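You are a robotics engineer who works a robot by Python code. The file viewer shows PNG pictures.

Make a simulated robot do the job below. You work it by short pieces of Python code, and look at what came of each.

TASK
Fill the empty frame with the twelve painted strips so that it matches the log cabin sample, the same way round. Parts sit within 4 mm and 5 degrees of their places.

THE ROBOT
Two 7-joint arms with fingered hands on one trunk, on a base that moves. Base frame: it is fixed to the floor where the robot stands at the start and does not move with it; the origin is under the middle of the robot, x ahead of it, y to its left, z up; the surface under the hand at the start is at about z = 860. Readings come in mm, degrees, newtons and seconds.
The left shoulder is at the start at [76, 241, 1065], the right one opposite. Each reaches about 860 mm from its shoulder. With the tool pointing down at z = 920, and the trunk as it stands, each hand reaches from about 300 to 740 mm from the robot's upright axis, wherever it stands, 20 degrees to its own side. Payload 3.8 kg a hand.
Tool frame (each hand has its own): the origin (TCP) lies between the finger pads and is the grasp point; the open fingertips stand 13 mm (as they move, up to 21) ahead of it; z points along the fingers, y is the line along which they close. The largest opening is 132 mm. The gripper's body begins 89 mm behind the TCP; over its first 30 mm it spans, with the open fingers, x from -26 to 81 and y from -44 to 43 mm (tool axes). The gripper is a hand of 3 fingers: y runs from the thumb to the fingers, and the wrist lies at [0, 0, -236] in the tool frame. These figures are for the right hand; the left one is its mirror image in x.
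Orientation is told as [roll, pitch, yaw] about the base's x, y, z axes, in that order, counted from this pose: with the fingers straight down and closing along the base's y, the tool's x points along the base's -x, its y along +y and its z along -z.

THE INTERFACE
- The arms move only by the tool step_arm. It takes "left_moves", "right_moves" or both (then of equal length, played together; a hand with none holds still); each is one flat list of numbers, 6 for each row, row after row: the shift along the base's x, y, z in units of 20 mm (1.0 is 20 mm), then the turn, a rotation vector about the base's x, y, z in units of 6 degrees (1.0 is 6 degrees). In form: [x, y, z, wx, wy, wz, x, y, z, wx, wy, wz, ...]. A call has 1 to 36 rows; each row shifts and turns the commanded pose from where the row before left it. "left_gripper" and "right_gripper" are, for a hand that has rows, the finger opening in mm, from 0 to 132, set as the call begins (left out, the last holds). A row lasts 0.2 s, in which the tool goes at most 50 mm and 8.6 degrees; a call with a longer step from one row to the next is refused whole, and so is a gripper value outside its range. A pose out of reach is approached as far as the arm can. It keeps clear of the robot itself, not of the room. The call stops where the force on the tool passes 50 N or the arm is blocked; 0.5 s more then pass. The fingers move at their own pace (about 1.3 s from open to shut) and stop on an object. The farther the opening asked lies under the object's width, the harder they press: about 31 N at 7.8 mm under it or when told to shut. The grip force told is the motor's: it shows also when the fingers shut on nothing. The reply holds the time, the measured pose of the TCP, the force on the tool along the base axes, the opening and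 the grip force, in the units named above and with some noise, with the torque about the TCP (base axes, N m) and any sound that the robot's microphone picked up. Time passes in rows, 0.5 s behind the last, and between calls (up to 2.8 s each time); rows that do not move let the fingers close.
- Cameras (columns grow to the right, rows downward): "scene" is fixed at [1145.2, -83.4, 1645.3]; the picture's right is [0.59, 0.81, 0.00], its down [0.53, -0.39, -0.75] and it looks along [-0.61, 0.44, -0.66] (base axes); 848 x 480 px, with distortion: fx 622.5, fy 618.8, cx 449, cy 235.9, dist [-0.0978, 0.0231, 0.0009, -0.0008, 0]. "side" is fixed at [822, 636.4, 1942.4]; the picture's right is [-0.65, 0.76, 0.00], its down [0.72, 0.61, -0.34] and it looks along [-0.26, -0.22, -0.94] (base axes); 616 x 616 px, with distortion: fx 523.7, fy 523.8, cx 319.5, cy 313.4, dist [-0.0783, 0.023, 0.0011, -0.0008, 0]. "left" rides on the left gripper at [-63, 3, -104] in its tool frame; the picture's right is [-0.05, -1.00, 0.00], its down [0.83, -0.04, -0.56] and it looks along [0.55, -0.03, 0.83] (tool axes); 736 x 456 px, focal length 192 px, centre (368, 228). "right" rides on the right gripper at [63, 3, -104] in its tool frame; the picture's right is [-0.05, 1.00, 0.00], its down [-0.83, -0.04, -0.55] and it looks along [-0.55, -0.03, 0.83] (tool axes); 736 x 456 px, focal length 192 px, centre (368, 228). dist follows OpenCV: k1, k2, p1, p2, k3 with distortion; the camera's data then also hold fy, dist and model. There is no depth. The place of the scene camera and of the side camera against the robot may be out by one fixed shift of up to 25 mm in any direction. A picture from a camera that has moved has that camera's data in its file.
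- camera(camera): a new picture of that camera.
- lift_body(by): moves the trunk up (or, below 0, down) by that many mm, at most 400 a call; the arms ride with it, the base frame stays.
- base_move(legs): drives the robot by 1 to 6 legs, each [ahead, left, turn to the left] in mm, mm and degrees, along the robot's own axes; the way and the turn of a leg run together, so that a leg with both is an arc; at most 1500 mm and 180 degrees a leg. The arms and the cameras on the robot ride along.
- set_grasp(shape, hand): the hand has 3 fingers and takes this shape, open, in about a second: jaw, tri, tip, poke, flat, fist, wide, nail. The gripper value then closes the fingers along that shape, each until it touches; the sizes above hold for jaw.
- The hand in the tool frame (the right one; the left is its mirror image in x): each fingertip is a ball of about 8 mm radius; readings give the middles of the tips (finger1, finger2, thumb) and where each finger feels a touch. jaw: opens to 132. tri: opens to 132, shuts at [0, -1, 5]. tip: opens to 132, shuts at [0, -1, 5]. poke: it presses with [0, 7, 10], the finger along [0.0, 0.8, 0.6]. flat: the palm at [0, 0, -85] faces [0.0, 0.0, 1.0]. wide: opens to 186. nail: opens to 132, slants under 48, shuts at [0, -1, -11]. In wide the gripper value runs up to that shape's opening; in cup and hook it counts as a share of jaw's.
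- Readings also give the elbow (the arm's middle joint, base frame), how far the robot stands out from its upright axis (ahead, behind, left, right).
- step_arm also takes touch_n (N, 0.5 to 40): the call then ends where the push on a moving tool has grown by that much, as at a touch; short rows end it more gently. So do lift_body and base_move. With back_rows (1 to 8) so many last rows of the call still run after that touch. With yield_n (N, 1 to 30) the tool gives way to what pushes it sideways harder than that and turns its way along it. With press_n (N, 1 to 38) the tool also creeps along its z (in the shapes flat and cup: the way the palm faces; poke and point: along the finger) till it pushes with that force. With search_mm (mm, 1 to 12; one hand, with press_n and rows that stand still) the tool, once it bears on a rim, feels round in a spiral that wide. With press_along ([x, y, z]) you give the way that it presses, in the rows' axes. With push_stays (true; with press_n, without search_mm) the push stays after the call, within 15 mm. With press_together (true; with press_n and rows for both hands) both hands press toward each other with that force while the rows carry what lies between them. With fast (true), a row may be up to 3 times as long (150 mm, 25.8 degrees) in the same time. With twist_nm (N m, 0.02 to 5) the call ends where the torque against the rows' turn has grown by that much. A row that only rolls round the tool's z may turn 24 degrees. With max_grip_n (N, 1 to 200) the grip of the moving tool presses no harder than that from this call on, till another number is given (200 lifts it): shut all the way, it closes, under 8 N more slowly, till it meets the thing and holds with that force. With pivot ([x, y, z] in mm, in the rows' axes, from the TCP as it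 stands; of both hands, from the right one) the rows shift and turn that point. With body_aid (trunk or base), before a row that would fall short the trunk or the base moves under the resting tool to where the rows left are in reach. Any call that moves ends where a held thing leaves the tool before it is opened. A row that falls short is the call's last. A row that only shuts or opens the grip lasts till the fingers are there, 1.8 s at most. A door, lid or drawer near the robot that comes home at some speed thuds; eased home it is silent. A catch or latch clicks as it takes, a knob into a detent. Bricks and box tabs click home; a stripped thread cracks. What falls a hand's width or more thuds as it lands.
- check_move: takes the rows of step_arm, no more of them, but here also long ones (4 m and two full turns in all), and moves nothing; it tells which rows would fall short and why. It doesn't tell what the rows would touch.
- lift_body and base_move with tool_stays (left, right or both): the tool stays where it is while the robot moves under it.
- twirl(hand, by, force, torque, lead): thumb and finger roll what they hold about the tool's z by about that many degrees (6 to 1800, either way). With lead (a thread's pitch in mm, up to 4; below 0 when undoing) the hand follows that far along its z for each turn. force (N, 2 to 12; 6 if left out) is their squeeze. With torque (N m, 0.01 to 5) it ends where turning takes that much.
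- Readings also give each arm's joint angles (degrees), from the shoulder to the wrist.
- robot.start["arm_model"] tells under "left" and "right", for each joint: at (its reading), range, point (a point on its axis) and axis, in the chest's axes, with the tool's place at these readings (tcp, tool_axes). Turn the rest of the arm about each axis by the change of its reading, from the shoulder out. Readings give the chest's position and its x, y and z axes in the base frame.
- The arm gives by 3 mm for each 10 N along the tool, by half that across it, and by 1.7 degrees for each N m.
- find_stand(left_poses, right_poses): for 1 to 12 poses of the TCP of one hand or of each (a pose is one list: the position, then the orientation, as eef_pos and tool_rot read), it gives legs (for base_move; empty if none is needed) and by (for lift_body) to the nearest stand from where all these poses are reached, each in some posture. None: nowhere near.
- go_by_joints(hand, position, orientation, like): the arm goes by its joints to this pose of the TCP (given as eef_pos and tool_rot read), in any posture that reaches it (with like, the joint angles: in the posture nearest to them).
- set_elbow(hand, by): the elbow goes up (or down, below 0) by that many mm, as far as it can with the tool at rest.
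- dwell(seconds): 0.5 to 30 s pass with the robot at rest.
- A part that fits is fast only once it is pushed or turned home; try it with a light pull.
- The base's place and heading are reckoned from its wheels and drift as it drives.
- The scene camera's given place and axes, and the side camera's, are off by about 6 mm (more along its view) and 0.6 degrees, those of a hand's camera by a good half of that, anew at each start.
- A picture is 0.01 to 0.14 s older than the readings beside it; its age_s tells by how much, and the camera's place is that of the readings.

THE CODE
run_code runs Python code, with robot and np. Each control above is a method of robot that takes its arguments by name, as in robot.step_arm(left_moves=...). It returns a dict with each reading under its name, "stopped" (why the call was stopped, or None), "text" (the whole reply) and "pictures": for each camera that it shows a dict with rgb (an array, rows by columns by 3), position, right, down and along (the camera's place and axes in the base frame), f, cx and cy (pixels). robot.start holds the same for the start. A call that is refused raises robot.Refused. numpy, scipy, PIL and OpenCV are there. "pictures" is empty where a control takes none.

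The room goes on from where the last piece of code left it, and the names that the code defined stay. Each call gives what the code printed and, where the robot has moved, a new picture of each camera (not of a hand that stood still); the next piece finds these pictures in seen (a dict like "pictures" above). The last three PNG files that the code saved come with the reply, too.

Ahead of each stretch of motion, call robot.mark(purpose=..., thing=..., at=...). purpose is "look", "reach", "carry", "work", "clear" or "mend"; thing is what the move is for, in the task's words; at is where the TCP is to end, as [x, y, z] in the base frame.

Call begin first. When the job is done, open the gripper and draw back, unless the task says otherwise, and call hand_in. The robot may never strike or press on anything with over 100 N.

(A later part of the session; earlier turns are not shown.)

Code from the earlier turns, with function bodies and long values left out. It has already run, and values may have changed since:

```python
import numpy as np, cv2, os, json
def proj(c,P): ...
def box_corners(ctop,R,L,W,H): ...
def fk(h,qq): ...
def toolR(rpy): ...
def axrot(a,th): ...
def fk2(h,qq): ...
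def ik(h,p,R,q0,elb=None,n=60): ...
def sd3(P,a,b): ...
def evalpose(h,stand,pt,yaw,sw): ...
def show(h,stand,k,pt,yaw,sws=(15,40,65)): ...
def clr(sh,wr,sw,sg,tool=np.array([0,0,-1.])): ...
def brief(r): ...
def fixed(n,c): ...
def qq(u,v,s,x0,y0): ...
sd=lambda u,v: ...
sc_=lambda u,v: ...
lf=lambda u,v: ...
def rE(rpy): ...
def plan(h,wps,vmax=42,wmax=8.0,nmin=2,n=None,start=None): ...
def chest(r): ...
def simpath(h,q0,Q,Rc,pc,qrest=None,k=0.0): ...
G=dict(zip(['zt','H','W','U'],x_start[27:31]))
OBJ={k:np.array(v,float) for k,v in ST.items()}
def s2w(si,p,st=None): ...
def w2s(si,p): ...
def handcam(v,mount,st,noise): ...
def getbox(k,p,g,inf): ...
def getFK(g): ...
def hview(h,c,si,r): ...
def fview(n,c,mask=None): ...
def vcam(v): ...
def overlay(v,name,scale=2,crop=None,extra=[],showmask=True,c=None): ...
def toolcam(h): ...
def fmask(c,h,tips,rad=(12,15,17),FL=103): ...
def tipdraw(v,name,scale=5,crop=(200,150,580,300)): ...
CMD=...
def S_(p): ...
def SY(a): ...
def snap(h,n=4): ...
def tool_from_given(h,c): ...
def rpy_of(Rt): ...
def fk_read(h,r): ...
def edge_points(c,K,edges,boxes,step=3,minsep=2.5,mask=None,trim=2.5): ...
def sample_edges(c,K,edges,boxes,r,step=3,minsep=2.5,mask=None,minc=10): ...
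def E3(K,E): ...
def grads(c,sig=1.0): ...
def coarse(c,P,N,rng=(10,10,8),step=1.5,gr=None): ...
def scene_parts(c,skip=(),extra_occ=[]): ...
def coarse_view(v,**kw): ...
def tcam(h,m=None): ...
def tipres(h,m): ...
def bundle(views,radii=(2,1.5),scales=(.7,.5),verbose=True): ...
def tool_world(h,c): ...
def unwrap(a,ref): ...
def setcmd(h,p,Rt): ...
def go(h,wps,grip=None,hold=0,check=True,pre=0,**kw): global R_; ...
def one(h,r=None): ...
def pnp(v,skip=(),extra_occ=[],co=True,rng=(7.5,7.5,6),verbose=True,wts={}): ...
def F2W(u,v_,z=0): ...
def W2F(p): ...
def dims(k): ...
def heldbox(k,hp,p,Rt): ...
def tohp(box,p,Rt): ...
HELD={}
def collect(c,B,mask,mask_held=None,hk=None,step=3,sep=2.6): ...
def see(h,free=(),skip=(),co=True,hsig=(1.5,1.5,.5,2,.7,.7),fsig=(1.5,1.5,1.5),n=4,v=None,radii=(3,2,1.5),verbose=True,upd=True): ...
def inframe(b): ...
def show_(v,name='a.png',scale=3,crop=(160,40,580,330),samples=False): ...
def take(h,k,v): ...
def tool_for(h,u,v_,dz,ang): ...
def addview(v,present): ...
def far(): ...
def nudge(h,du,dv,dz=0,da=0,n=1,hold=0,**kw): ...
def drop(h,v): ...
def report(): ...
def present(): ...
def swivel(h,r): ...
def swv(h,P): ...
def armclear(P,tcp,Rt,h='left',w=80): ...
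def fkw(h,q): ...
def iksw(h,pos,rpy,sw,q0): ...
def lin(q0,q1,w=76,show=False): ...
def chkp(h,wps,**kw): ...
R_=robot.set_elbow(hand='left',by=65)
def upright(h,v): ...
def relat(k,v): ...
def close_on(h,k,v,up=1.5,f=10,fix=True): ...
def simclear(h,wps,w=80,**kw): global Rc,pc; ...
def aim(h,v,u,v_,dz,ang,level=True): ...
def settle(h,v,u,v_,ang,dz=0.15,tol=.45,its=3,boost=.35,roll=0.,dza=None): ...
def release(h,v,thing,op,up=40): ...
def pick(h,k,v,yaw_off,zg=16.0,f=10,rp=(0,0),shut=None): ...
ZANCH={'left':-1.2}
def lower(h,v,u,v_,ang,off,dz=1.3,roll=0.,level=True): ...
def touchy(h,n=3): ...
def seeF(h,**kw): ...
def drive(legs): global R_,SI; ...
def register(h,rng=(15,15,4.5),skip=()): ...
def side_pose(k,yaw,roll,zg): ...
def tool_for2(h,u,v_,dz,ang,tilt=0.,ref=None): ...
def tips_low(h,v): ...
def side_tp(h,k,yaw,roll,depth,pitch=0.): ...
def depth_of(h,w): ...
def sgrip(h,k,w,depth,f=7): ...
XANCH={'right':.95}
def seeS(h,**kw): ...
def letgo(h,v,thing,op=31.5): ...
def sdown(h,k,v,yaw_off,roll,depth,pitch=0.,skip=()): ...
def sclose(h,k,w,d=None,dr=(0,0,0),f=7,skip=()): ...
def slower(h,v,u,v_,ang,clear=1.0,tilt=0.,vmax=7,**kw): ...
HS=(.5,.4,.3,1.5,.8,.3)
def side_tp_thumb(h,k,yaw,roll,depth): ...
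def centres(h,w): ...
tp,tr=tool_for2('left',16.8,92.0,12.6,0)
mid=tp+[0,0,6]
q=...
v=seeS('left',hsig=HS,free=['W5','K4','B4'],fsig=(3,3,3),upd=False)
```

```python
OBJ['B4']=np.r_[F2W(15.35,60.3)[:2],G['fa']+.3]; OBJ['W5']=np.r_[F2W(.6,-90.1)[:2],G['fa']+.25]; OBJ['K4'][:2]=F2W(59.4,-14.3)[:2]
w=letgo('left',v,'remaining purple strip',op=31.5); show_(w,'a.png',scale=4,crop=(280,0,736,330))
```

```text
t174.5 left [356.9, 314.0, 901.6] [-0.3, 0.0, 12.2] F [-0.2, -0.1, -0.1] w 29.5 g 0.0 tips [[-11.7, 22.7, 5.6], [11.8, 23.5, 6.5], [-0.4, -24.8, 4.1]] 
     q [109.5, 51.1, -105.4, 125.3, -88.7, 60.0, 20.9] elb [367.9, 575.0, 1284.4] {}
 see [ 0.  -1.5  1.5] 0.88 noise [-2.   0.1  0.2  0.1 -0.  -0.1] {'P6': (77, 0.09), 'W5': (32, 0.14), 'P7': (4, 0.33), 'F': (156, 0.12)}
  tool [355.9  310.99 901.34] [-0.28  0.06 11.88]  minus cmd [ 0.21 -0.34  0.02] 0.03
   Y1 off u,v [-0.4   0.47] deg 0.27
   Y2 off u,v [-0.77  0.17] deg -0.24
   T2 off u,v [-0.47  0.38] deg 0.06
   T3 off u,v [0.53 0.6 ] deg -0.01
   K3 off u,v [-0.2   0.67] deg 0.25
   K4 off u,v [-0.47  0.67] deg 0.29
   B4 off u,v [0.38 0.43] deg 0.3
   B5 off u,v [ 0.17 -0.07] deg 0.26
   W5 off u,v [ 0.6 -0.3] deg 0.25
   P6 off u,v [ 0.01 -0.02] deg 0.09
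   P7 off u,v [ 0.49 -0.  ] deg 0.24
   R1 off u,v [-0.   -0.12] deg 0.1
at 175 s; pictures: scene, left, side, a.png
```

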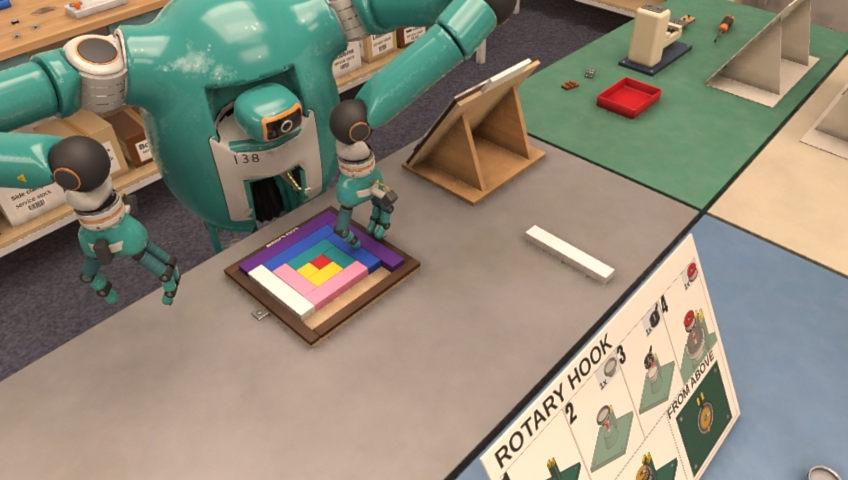

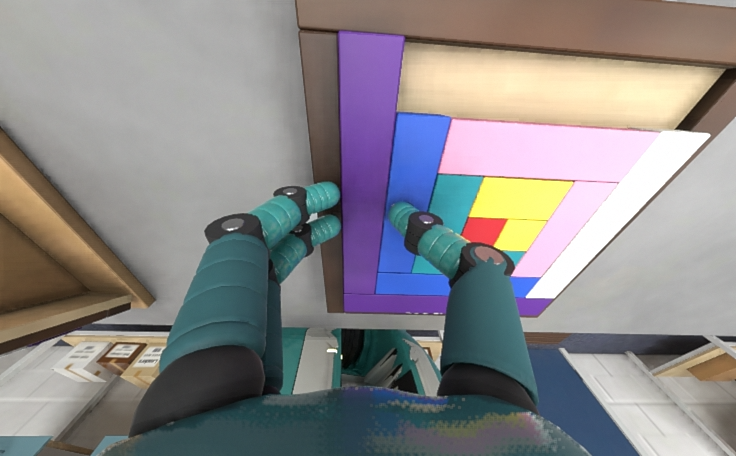

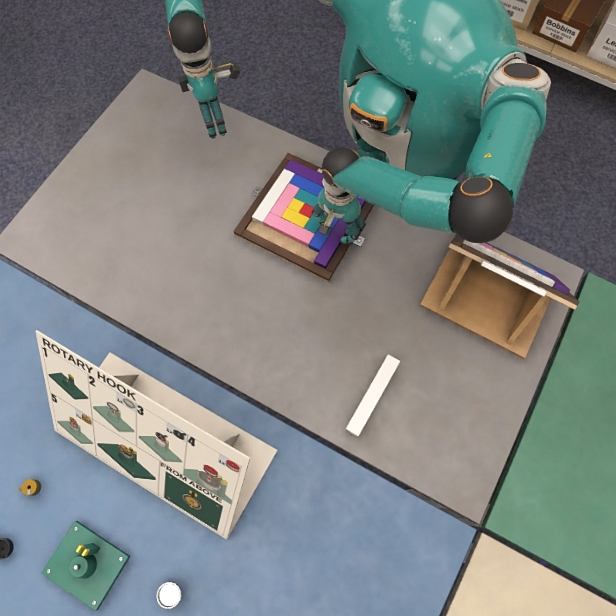

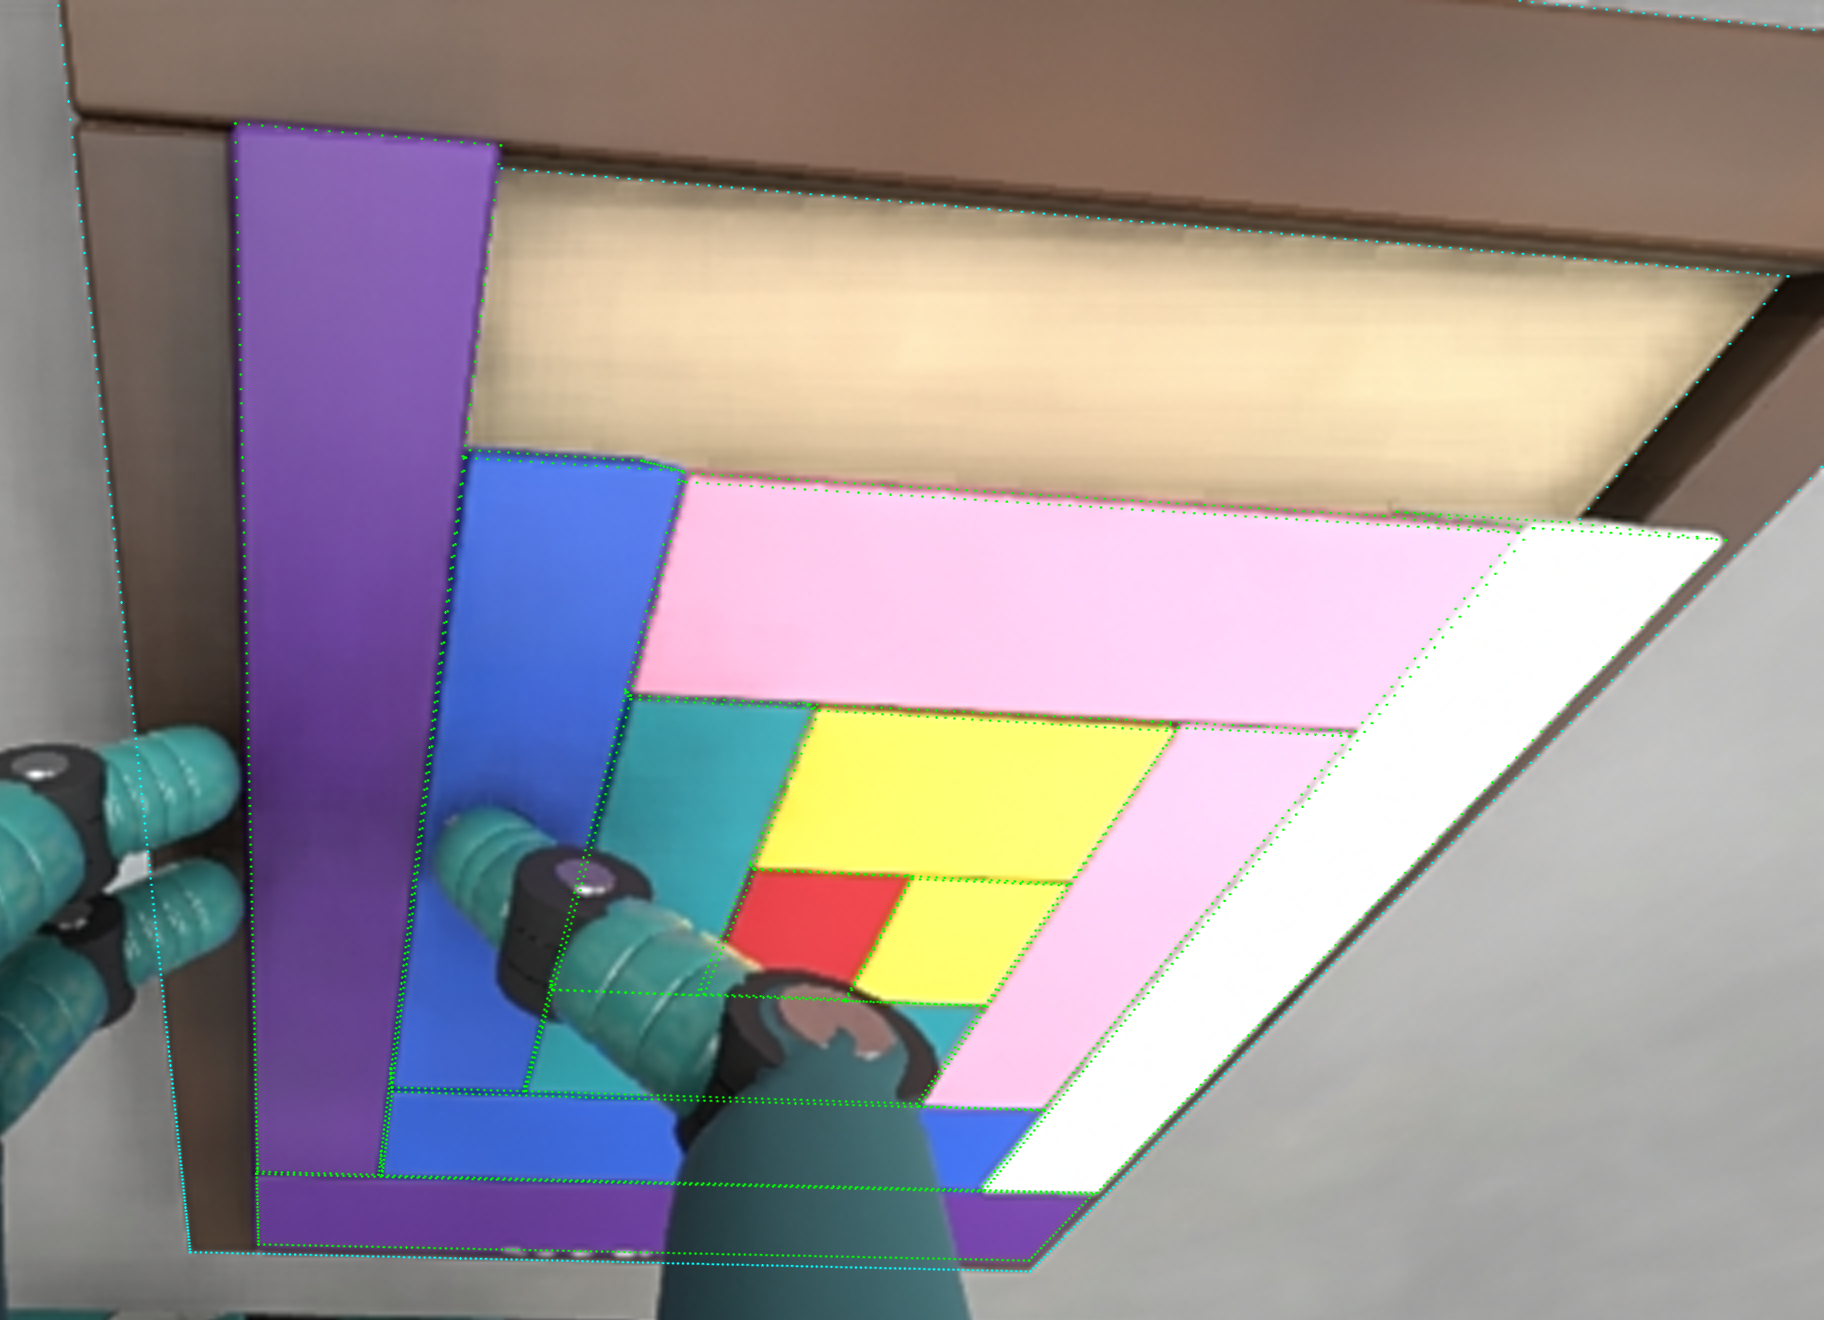

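```python
upright('left',w)
tp,tr=side_tp('left','W6',OBJ['W6'][2],2.5,3.8); tp=tp-toolR(tr)@[3,0,0]
p0=CMD['left'][0].copy(); r0=CMD['left'][1].copy()
wl=[(p0+[0,0,26],r0),(np.r_[(p0*.55+tp*.45)[:2],945],r0*.5+tr*.5),(np.r_[(p0*.08+tp*.92)[:2],925],tr),(tp+[0,0,33],tr)]
print(chkp('left',wl+[(tp,tr)])); cl=simclear('left',wl+[(tp,tr)]); assert cl>35
robot.mark(purpose='reach',thing='long white strip',at=[round(a) for a in S_(tp)])
go('left',wl,grip=45,vmax=38); one('left'); print('swivel',swivel('left',R_))
vl=see('left',free=['W6']); print(OBJ['W6'],relat('W6',vl)); show_(vl,'a.png',scale=2,crop=None)
```

```text
every row is in reach
 sim: min clear [ 65  72 132 131 154] end q [  94.   67. -106.   71.  -71.   66.  -56.] sw 31.6 err 0.0
t177.5 left [590.4, 604.6, 913.2] [2.1, 0.2, 10.2] F [-0.1, 0.0, 0.1] w 43.1 g 0.0 tips [[-11.8, 31.2, 6.1], [12.5, 30.1, 5.0], [0.4, -31.5, 4.7]] 
     q [95.4, 68.6, -103.5, 71.3, -71.4, 70.5, -56.6] elb [322.4, 679.5, 1245.1] {}
swivel 28.5
 see [ 1.5 -1.5  0. ] 0.98 noise [-0.9  0.3  1.  -0.  -0.  -0. ] {'W6': (114, 0.12), 'F': (92, 0.1)}
  tool [589.66 598.89 912.03] [2.14 0.23 9.85]  minus cmd [-0.67 -1.83  0.17] 0.05
[587.78001265 600.18498523   9.66978421] [ 1.49  0.3  34.75 -0.18 -0.24 -2.14]
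at 178 s; pictures: scene, left, side, a.png
```

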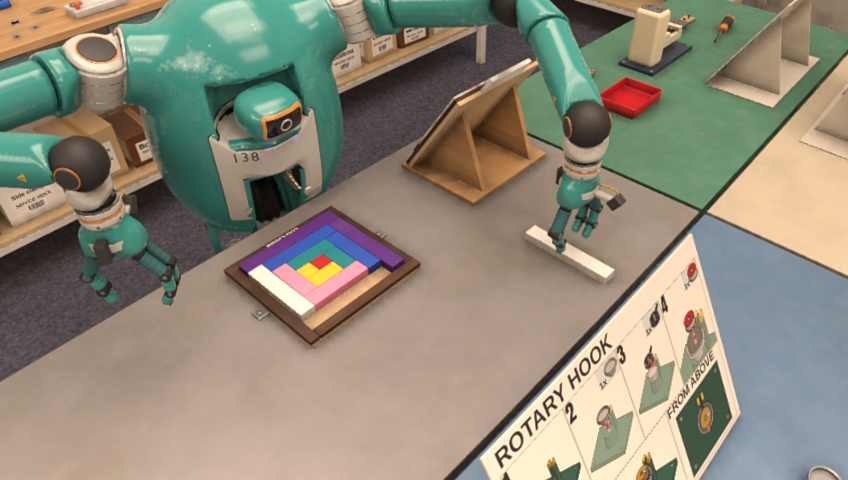

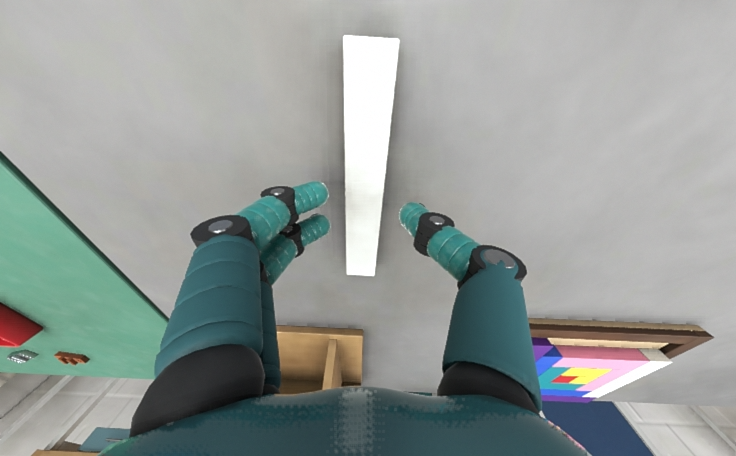

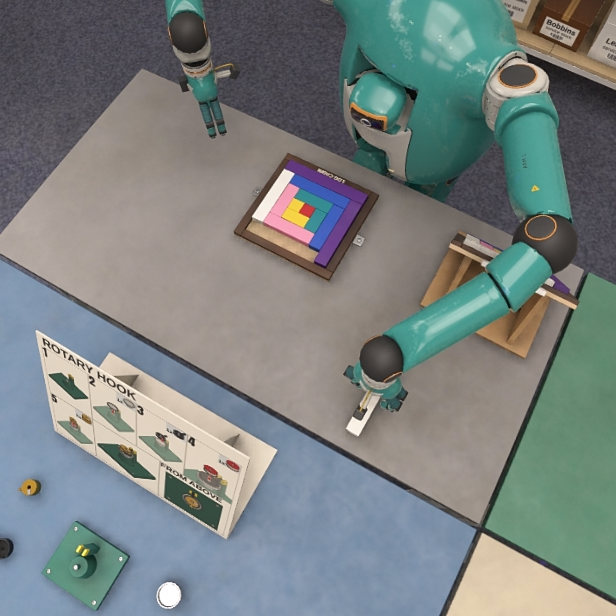

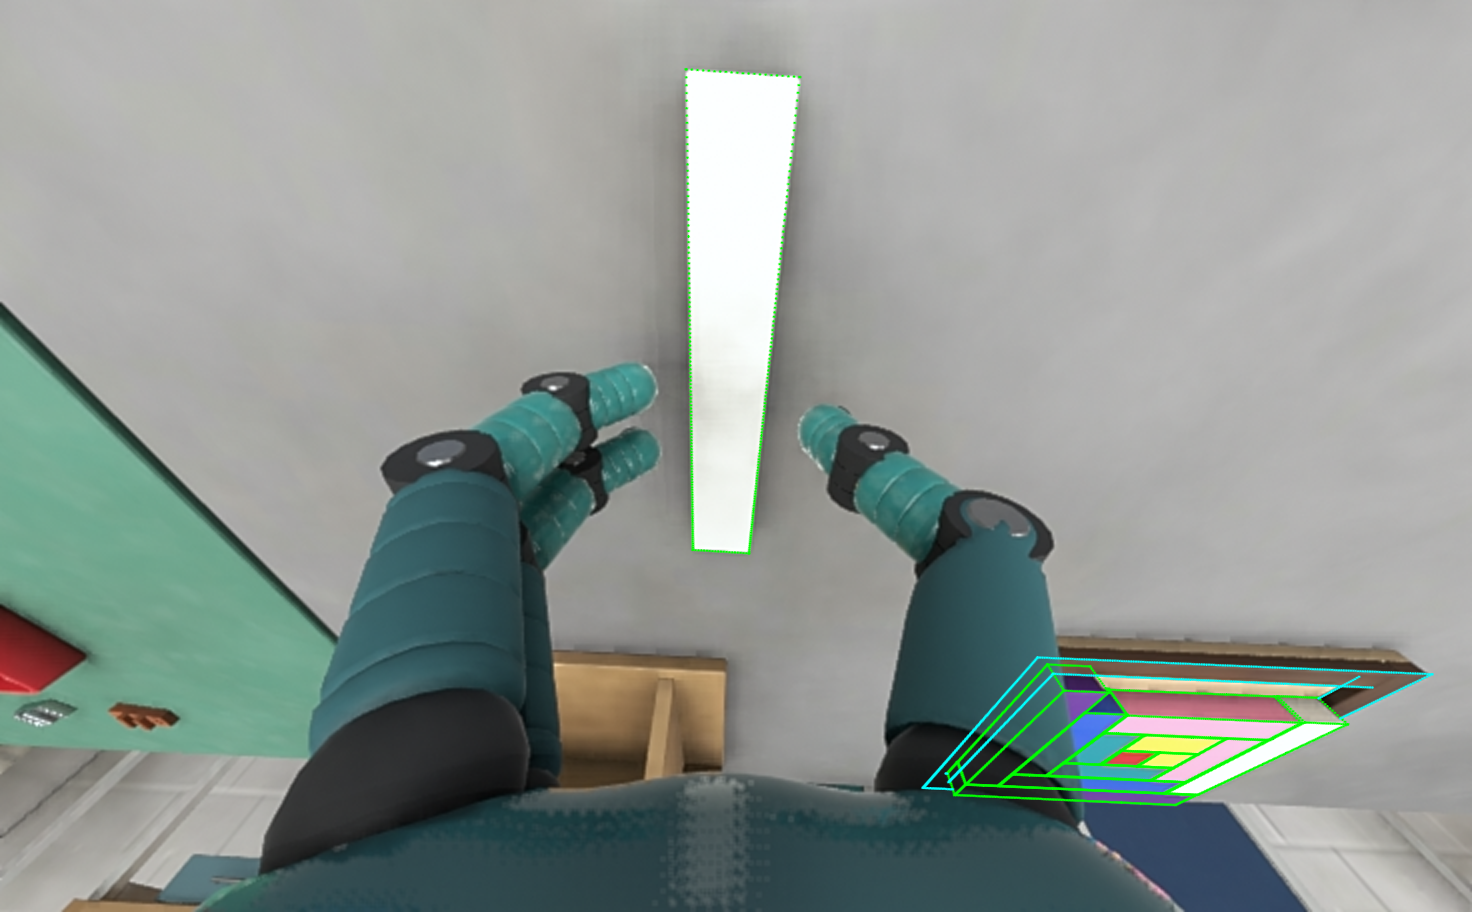

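```python
upright('left',vl); tp,tr=side_tp('left','W6',OBJ['W6'][2],2.5,4.1); tp=tp-toolR(tr)@[2,0,0]
assert simclear('left',[(tp,tr)])>35
go('left',[(tp,tr)],vmax=13); one('left')
w=see('left',free=['W6']); print(relat('W6',w),depth_of('left',w),centres('left',w))
dz=depth_of('left',w)[:2].mean()-3.8
w=sclose('left','W6',w,np.array([0,0,dz]) if abs(dz)>.8 else None); print(centres('left',w)); show_(w,'a.png',crop=(160,0,580,330))
```

```text
sim: min clear [ 62  69 212 253 249] end q [  92.   67. -104.   71.  -72.   67.  -56.] sw 30.2 err 0.0
t178.9 left [590.7, 606.9, 878.2] [2.5, -0.2, 10.1] F [0.3, -0.7, 0.3] w 43.1 g 0.0 tips [[-11.8, 31.2, 6.1], [12.5, 30.1, 5.0], [0.4, -31.5, 4.7]] 
     q [93.4, 66.6, -106.2, 70.1, -71.2, 66.0, -56.6] elb [328.8, 672.8, 1234.4] {}
 see [0.  0.  1.5] 0.97 noise [-0.2 -0.8  1.3 -0.  -0.  -0. ] {'W6': (123, 0.11)}
  tool [590.67 600.58 878.25] [ 2.63 -0.1   9.95]  minus cmd [ 0.87  0.31 -0.3 ] 0.28
[ 2.86 -0.11  0.92 -0.23  0.09 -2.63] [4.38 4.33 5.13] [3.12 3.08 3.93]
t180.1 left [590.6, 607.0, 878.6] [2.5, -0.2, 10.1] F [0.3, 0.5, -0.1] w 26.4 g 7.0 tips [[-12.6, 21.2, 5.3], [12.2, 20.9, 5.0], [0.3, -21.7, 4.6]] 
     q [93.5, 66.7, -106.2, 70.2, -71.2, 66.0, -56.6] elb [328.8, 672.8, 1234.4] {'left_touch': [[-11.6, 14.1, 5.3], [12.0, 14.5, 4.7], [0.1, -15.2, 4.4]]}
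 see [0. 0. 3.] 0.96 noise [-0.1 -1.5  2.5 -0.1 -0.   0. ] {'W6': (123, 0.2)}
  tool [590.56 600.58 877.16] [ 2.62 -0.09  9.94]  minus cmd [-0.1   0.   -1.09] -0.01
held [ 2.7  -0.2  -0.17 -0.13  0.08 -2.62] depth of tips [5.46 5.43 6.21] touch y -0.4499999999999993
[4.21 4.17 5.01]
at 180 s; pictures: scene, left, side, a.png
```

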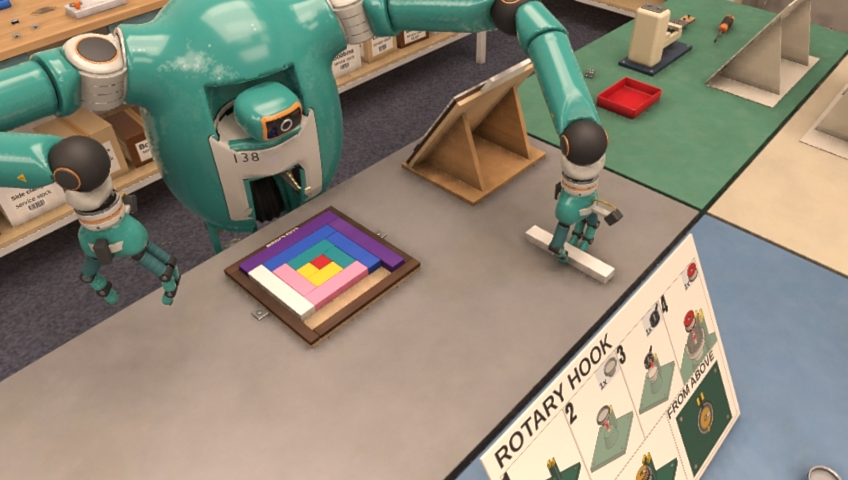

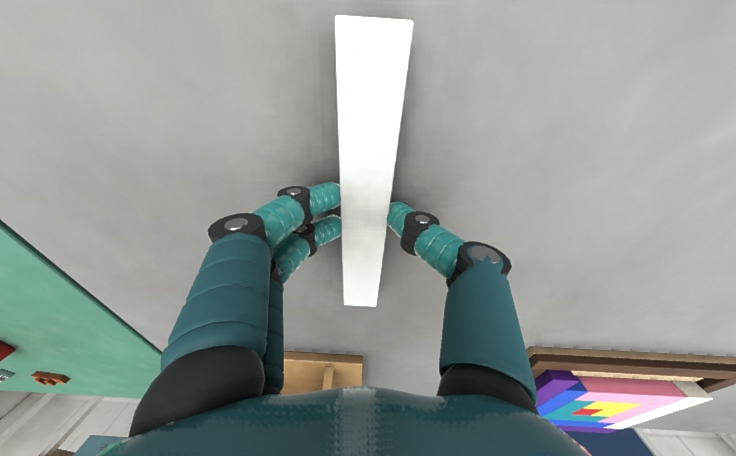

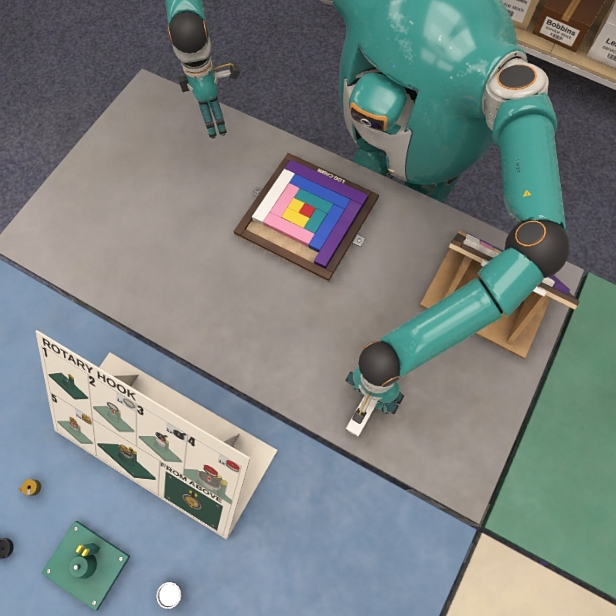

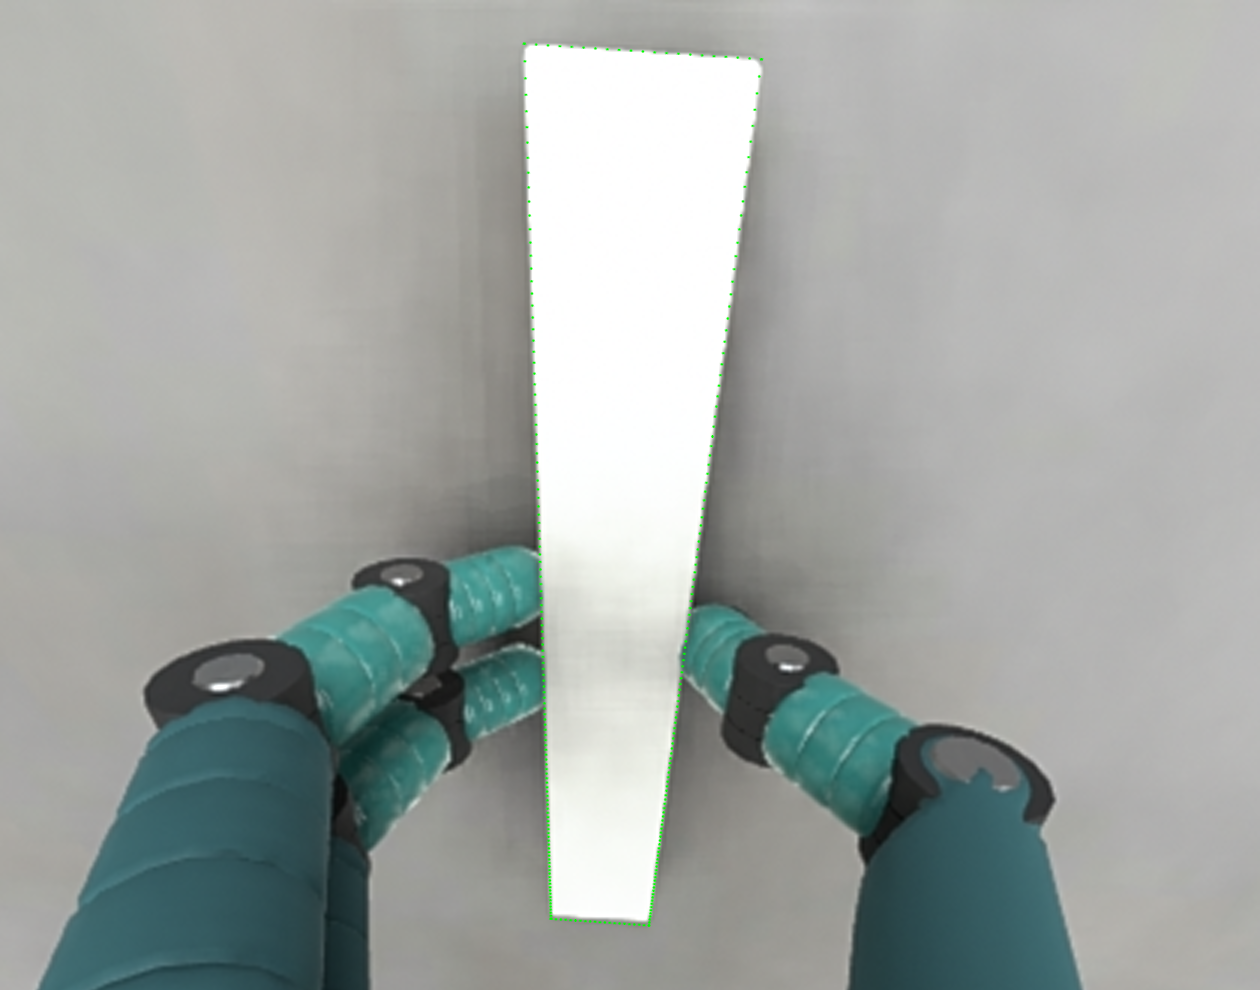

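```python
HELD['left']=('W6',np.array([2.86,-.3,.92,-.13,.09,-2.62]))
q=see('left',v=dict(w),co=False,hsig=(1,.5,1,1,.2,.2),radii=(1.5,1.2)); show_(q,'a.png',crop=(160,0,580,330))
```

```text
see 0 0.0 noise [ 0.  0.  0. -0. -0. -0.] {'W6': (102, 0.2)}
  tool [590.83 600.41 879.99] [ 2.62 -0.17  9.94]  minus cmd [ 0.16 -0.17  1.74] -0.0
  held [ 2.14 -0.23  0.13 -0.13 -0.14 -2.61] | in frame [304.78 326.22  -6.06  -1.67  -0.3    0.01]
at 180 s; pictures: a.png
```

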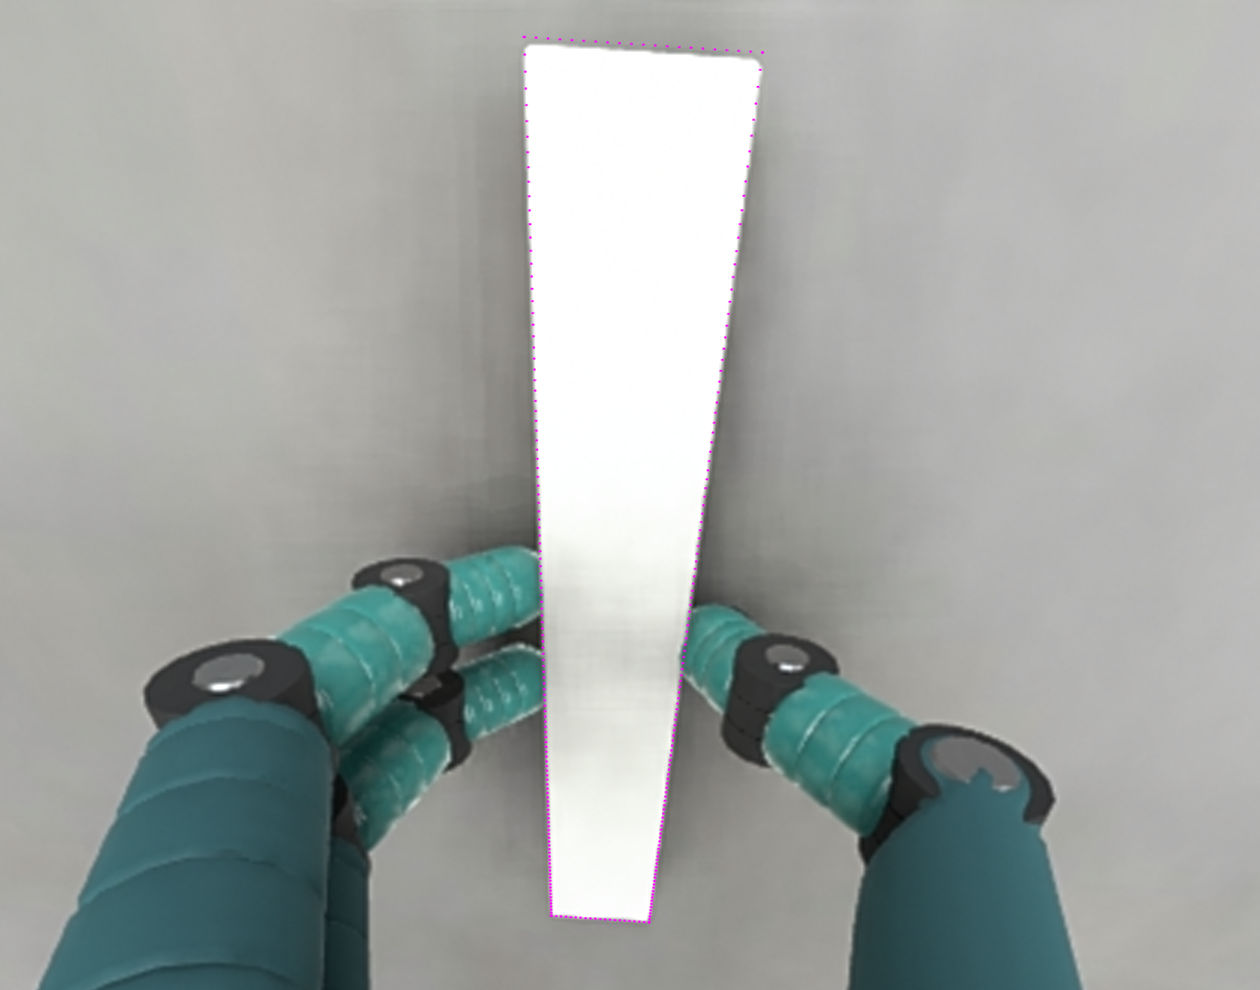

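```python
from scipy.optimize import least_squares
def ends_fit(v,k,hp0,free=(0,2)):
    c=v['cam']; g=c['imf'].mean(2); K=box_corners(*heldbox(k,hp0,v['p'],v['Rt'])); obs=[]
    for a,b in((1,2),(3,0)):
        for t in np.linspace(.25,.75,7):
            u=proj(c,(K[a]*(1-t)+K[b]*t)[None])[0]; col=int(round(u[0])); r0=int(round(u[1]))
            p=g[max(r0-5,0):r0+6,col]; d=np.abs(np.diff(p)); i=int(d.argmax()); lo,hi=max(i-1,0),min(i+2,len(d))
            obs.append((a,b,col,max(r0-5,0)+.5+(np.arange(lo,hi)*d[lo:hi]).sum()/d[lo:hi].sum()))
    def f(x):
        hp=hp0.copy(); hp[list(free)]=x; U=proj(c,box_corners(*heldbox(k,hp,v['p'],v['Rt'])))
        return [U[a][1]+(U[b][1]-U[a][1])*(col-U[a][0])/(U[b][0]-U[a][0])-row for a,b,col,row in obs]
    s=least_squares(f,hp0[list(free)]); hp=hp0.copy(); hp[list(free)]=s.x; print('ends',hp.round(2),np.round(s.fun,2)); return hp
hp=ends_fit(q,'W6',np.array([2.8,-.23,.7,-.13,.09,-2.62]))
HELD['left']=('W6',hp.copy()); XANCH['left']=hp[0]; ZANCH['left']=hp[2]
```

```text
ends [ 2.44 -0.23  0.86 -0.13  0.09 -2.62] [-0.25  0.1  -0.11  0.23  0.01  0.05 -0.02 -0.06 -0.29 -0.14  0.    0.11  0.17  0.19]
at 180 s; pictures: none, as the robot has not moved
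```

```python
CMD['left']=[np.array([590.67,600.58,878.25]),np.array([2.62,-.09,9.94])]
tp,tr=tool_for2('left',93.3,-17.8,26,90,ref=101.5); print(tp,tr)
p0=CMD['left'][0].copy(); r0=CMD['left'][1].copy()
wps=[(p0+[0,0,26],r0),(np.r_[(p0*.82+tp*.18)[:2],932],r0*.85+tr*.15),(np.r_[(p0*.1+tp*.9)[:2],928],r0*.06+tr*.94),(tp,tr)]
print(chkp('left',wps+[(tp-[0,0,14],tr)])); assert simclear('left',wps+[(tp-[0,0,14],tr)])>35
robot.mark(purpose='carry',thing='long white strip',at=[round(a) for a in S_(tool_for2('left',89.5,-15,13,90,ref=101.5)[0])])
go('left',wps,vmax=30,wmax=7); one('left')
HS=(.15,.4,.2,1.5,.8,.3)
v=seeS('left',hsig=HS); print(tips_low('left',v)); show_(v,'a.png',crop=(20,0,520,330))
_=ends_fit(v,'W6',HELD['left'][1].copy(),free=(0,4))
```

```text
[449.33908713 222.92932361 912.77671634] [  2.61979272  -0.09584821 101.61110028]
every row is in reach
 sim: min clear [ 73  79 193 187 215] end q [ 114.   33. -111.   92.  -66.   57.   88.] sw 37.4 err 0.0
t184.2 left [450.7, 228.0, 913.9] [2.3, -0.1, 101.4] F [-0.7, -0.1, -0.7] w 26.1 g 7.3 tips [[-12.6, 21.2, 5.3], [12.2, 20.9, 5.0], [0.3, -21.7, 4.6]] 
     q [114.8, 33.8, -109.9, 92.8, -65.7, 58.9, 87.3] elb [377.2, 476.3, 1296.3] {'left_touch': [[-12.4, 14.6, 5.2], [12.4, 13.2, 4.9], [0.2, -15.2, 4.5]]}
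 see [-1.5  1.5  1.5] 0.9 noise [ 1.9  0.3  1.2 -0.  -0.  -0.1] {'W5': (7, 0.21), 'P7': (48, 0.75), 'K4': (9, 0.29), 'W6': (86, 0.11), 'F': (105, 0.17)}
  tool [449.87 222.47 913.58] [  2.52  -0.12 101.1 ]  minus cmd [ 0.53 -0.45  0.81] -0.51
  held [ 2.49 -0.48  0.87 -0.17  0.04 -2.6 ] | in frame [ 93.96 -18.4   26.79  -0.56  -0.07  -0.08]
[14.33 14.38 13.67]
ends [ 2.49 -0.48  0.87 -0.17  0.06 -2.6 ] [-0.1  -0.02  0.03  0.08  0.02 -0.07  0.06 -0.2  -0.34 -0.17  0.02  0.15  0.31  0.23]
at 184 s; pictures: scene, left, side, a.png
```

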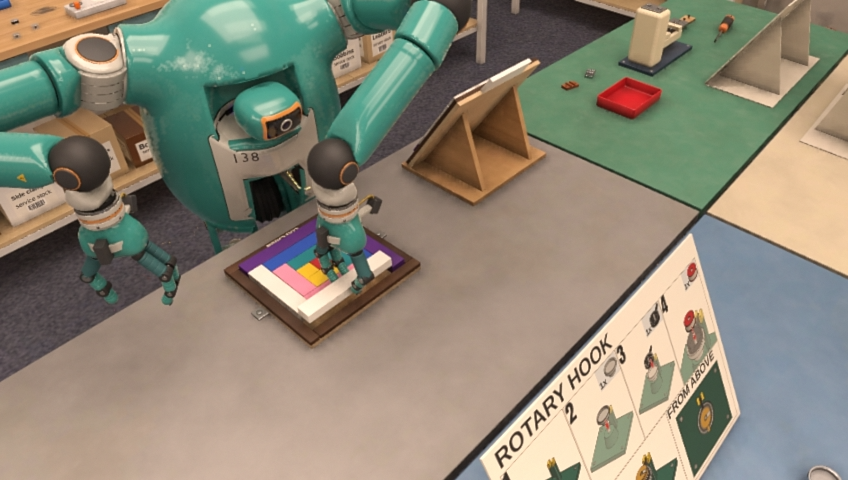

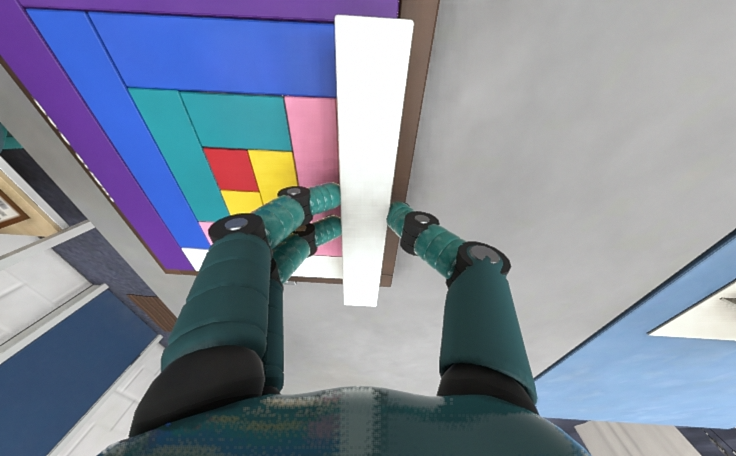

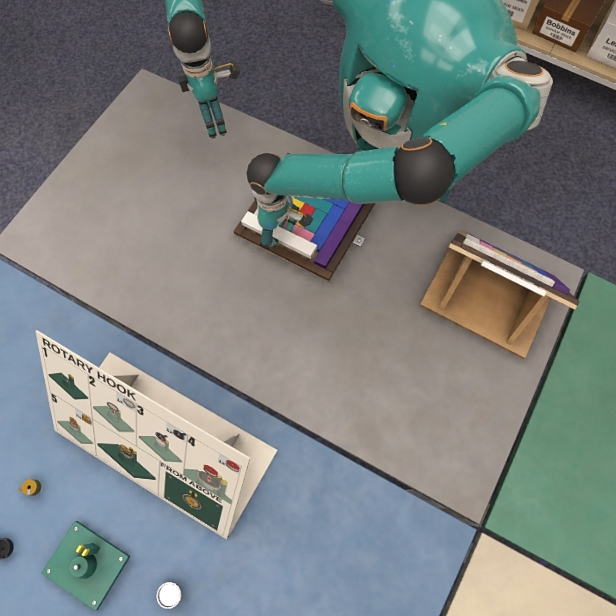

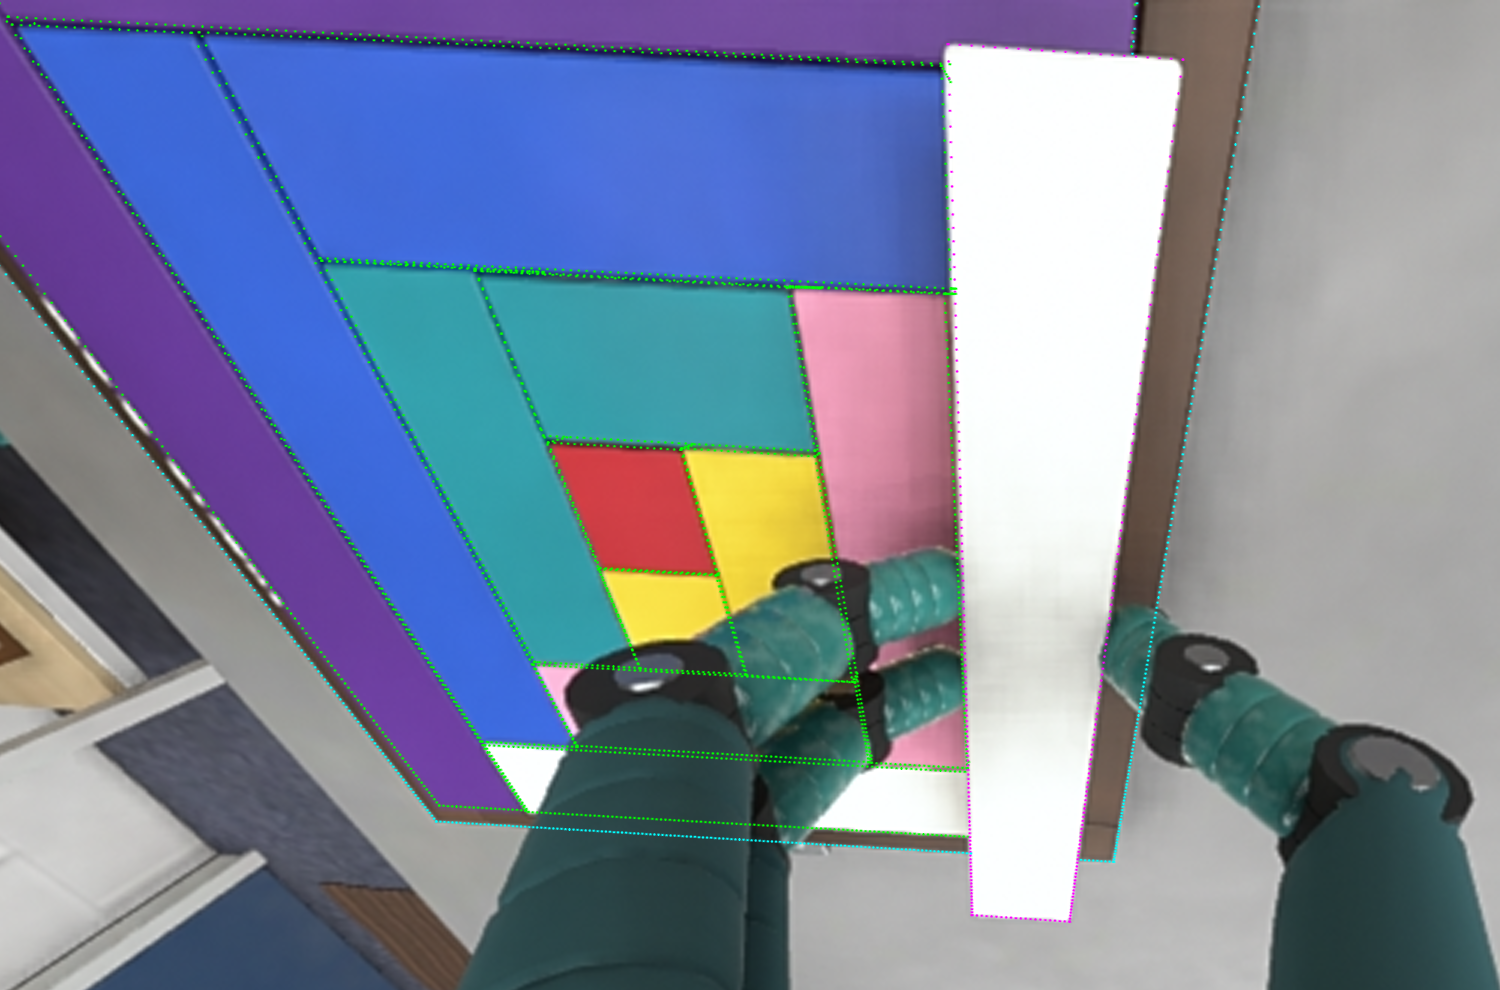

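```python
v=slower('left',v,92.6,-17.0,90,clear=1.0,hsig=HS); show_(v,'a.png',crop=(20,0,520,330))
_=ends_fit(v,'W6',HELD['left'][1].copy(),free=(0,4))
```

```text
t185.2 left [449.4, 228.9, 899.9] [2.7, 0.2, 102.3] F [-0.6, 0.2, -0.9] w 26.1 g 7.0 tips [[-12.6, 21.2, 5.3], [12.2, 20.9, 5.0], [0.3, -21.7, 4.6]] 
     q [113.5, 33.6, -110.5, 92.8, -66.5, 57.4, 88.3] elb [380.2, 477.1, 1284.6] {'left_touch': [[-12.1, 13.5, 5.1], [10.4, 15.0, 6.0], [-0.1, -15.4, 3.7]]}
 see [ 0.  -1.5  1.5] 0.93 noise [ 0.6 -1.5  0.2  0.   0.  -0. ] {'W5': (8, 0.13), 'B4': (36, 1.31), 'P7': (52, 0.75), 'K4': (26, 0.17), 'B5': (5, 0.21), 'W6': (96, 0.19), 'F': (109, 0.15)}
  tool [448.93 224.43 900.09] [  2.81   0.19 102.15]  minus cmd [ 0.7   0.86 -0.11] 0.5
  held [ 2.54 -0.46  0.75 -0.09  0.05 -2.58] | in frame [ 93.45 -16.34  13.42   0.58   0.25   0.24]
  tips over tops [1.02 0.94 0.06]
ends [ 2.49 -0.46  0.75 -0.09  0.19 -2.58] [ 0.01 -0.03 -0.02 -0.05  0.04 -0.09  0.13 -0.22 -0.08  0.13  0.01  0.09  0.2  -0.12]
at 185 s; pictures: scene, left, side, a.png
```

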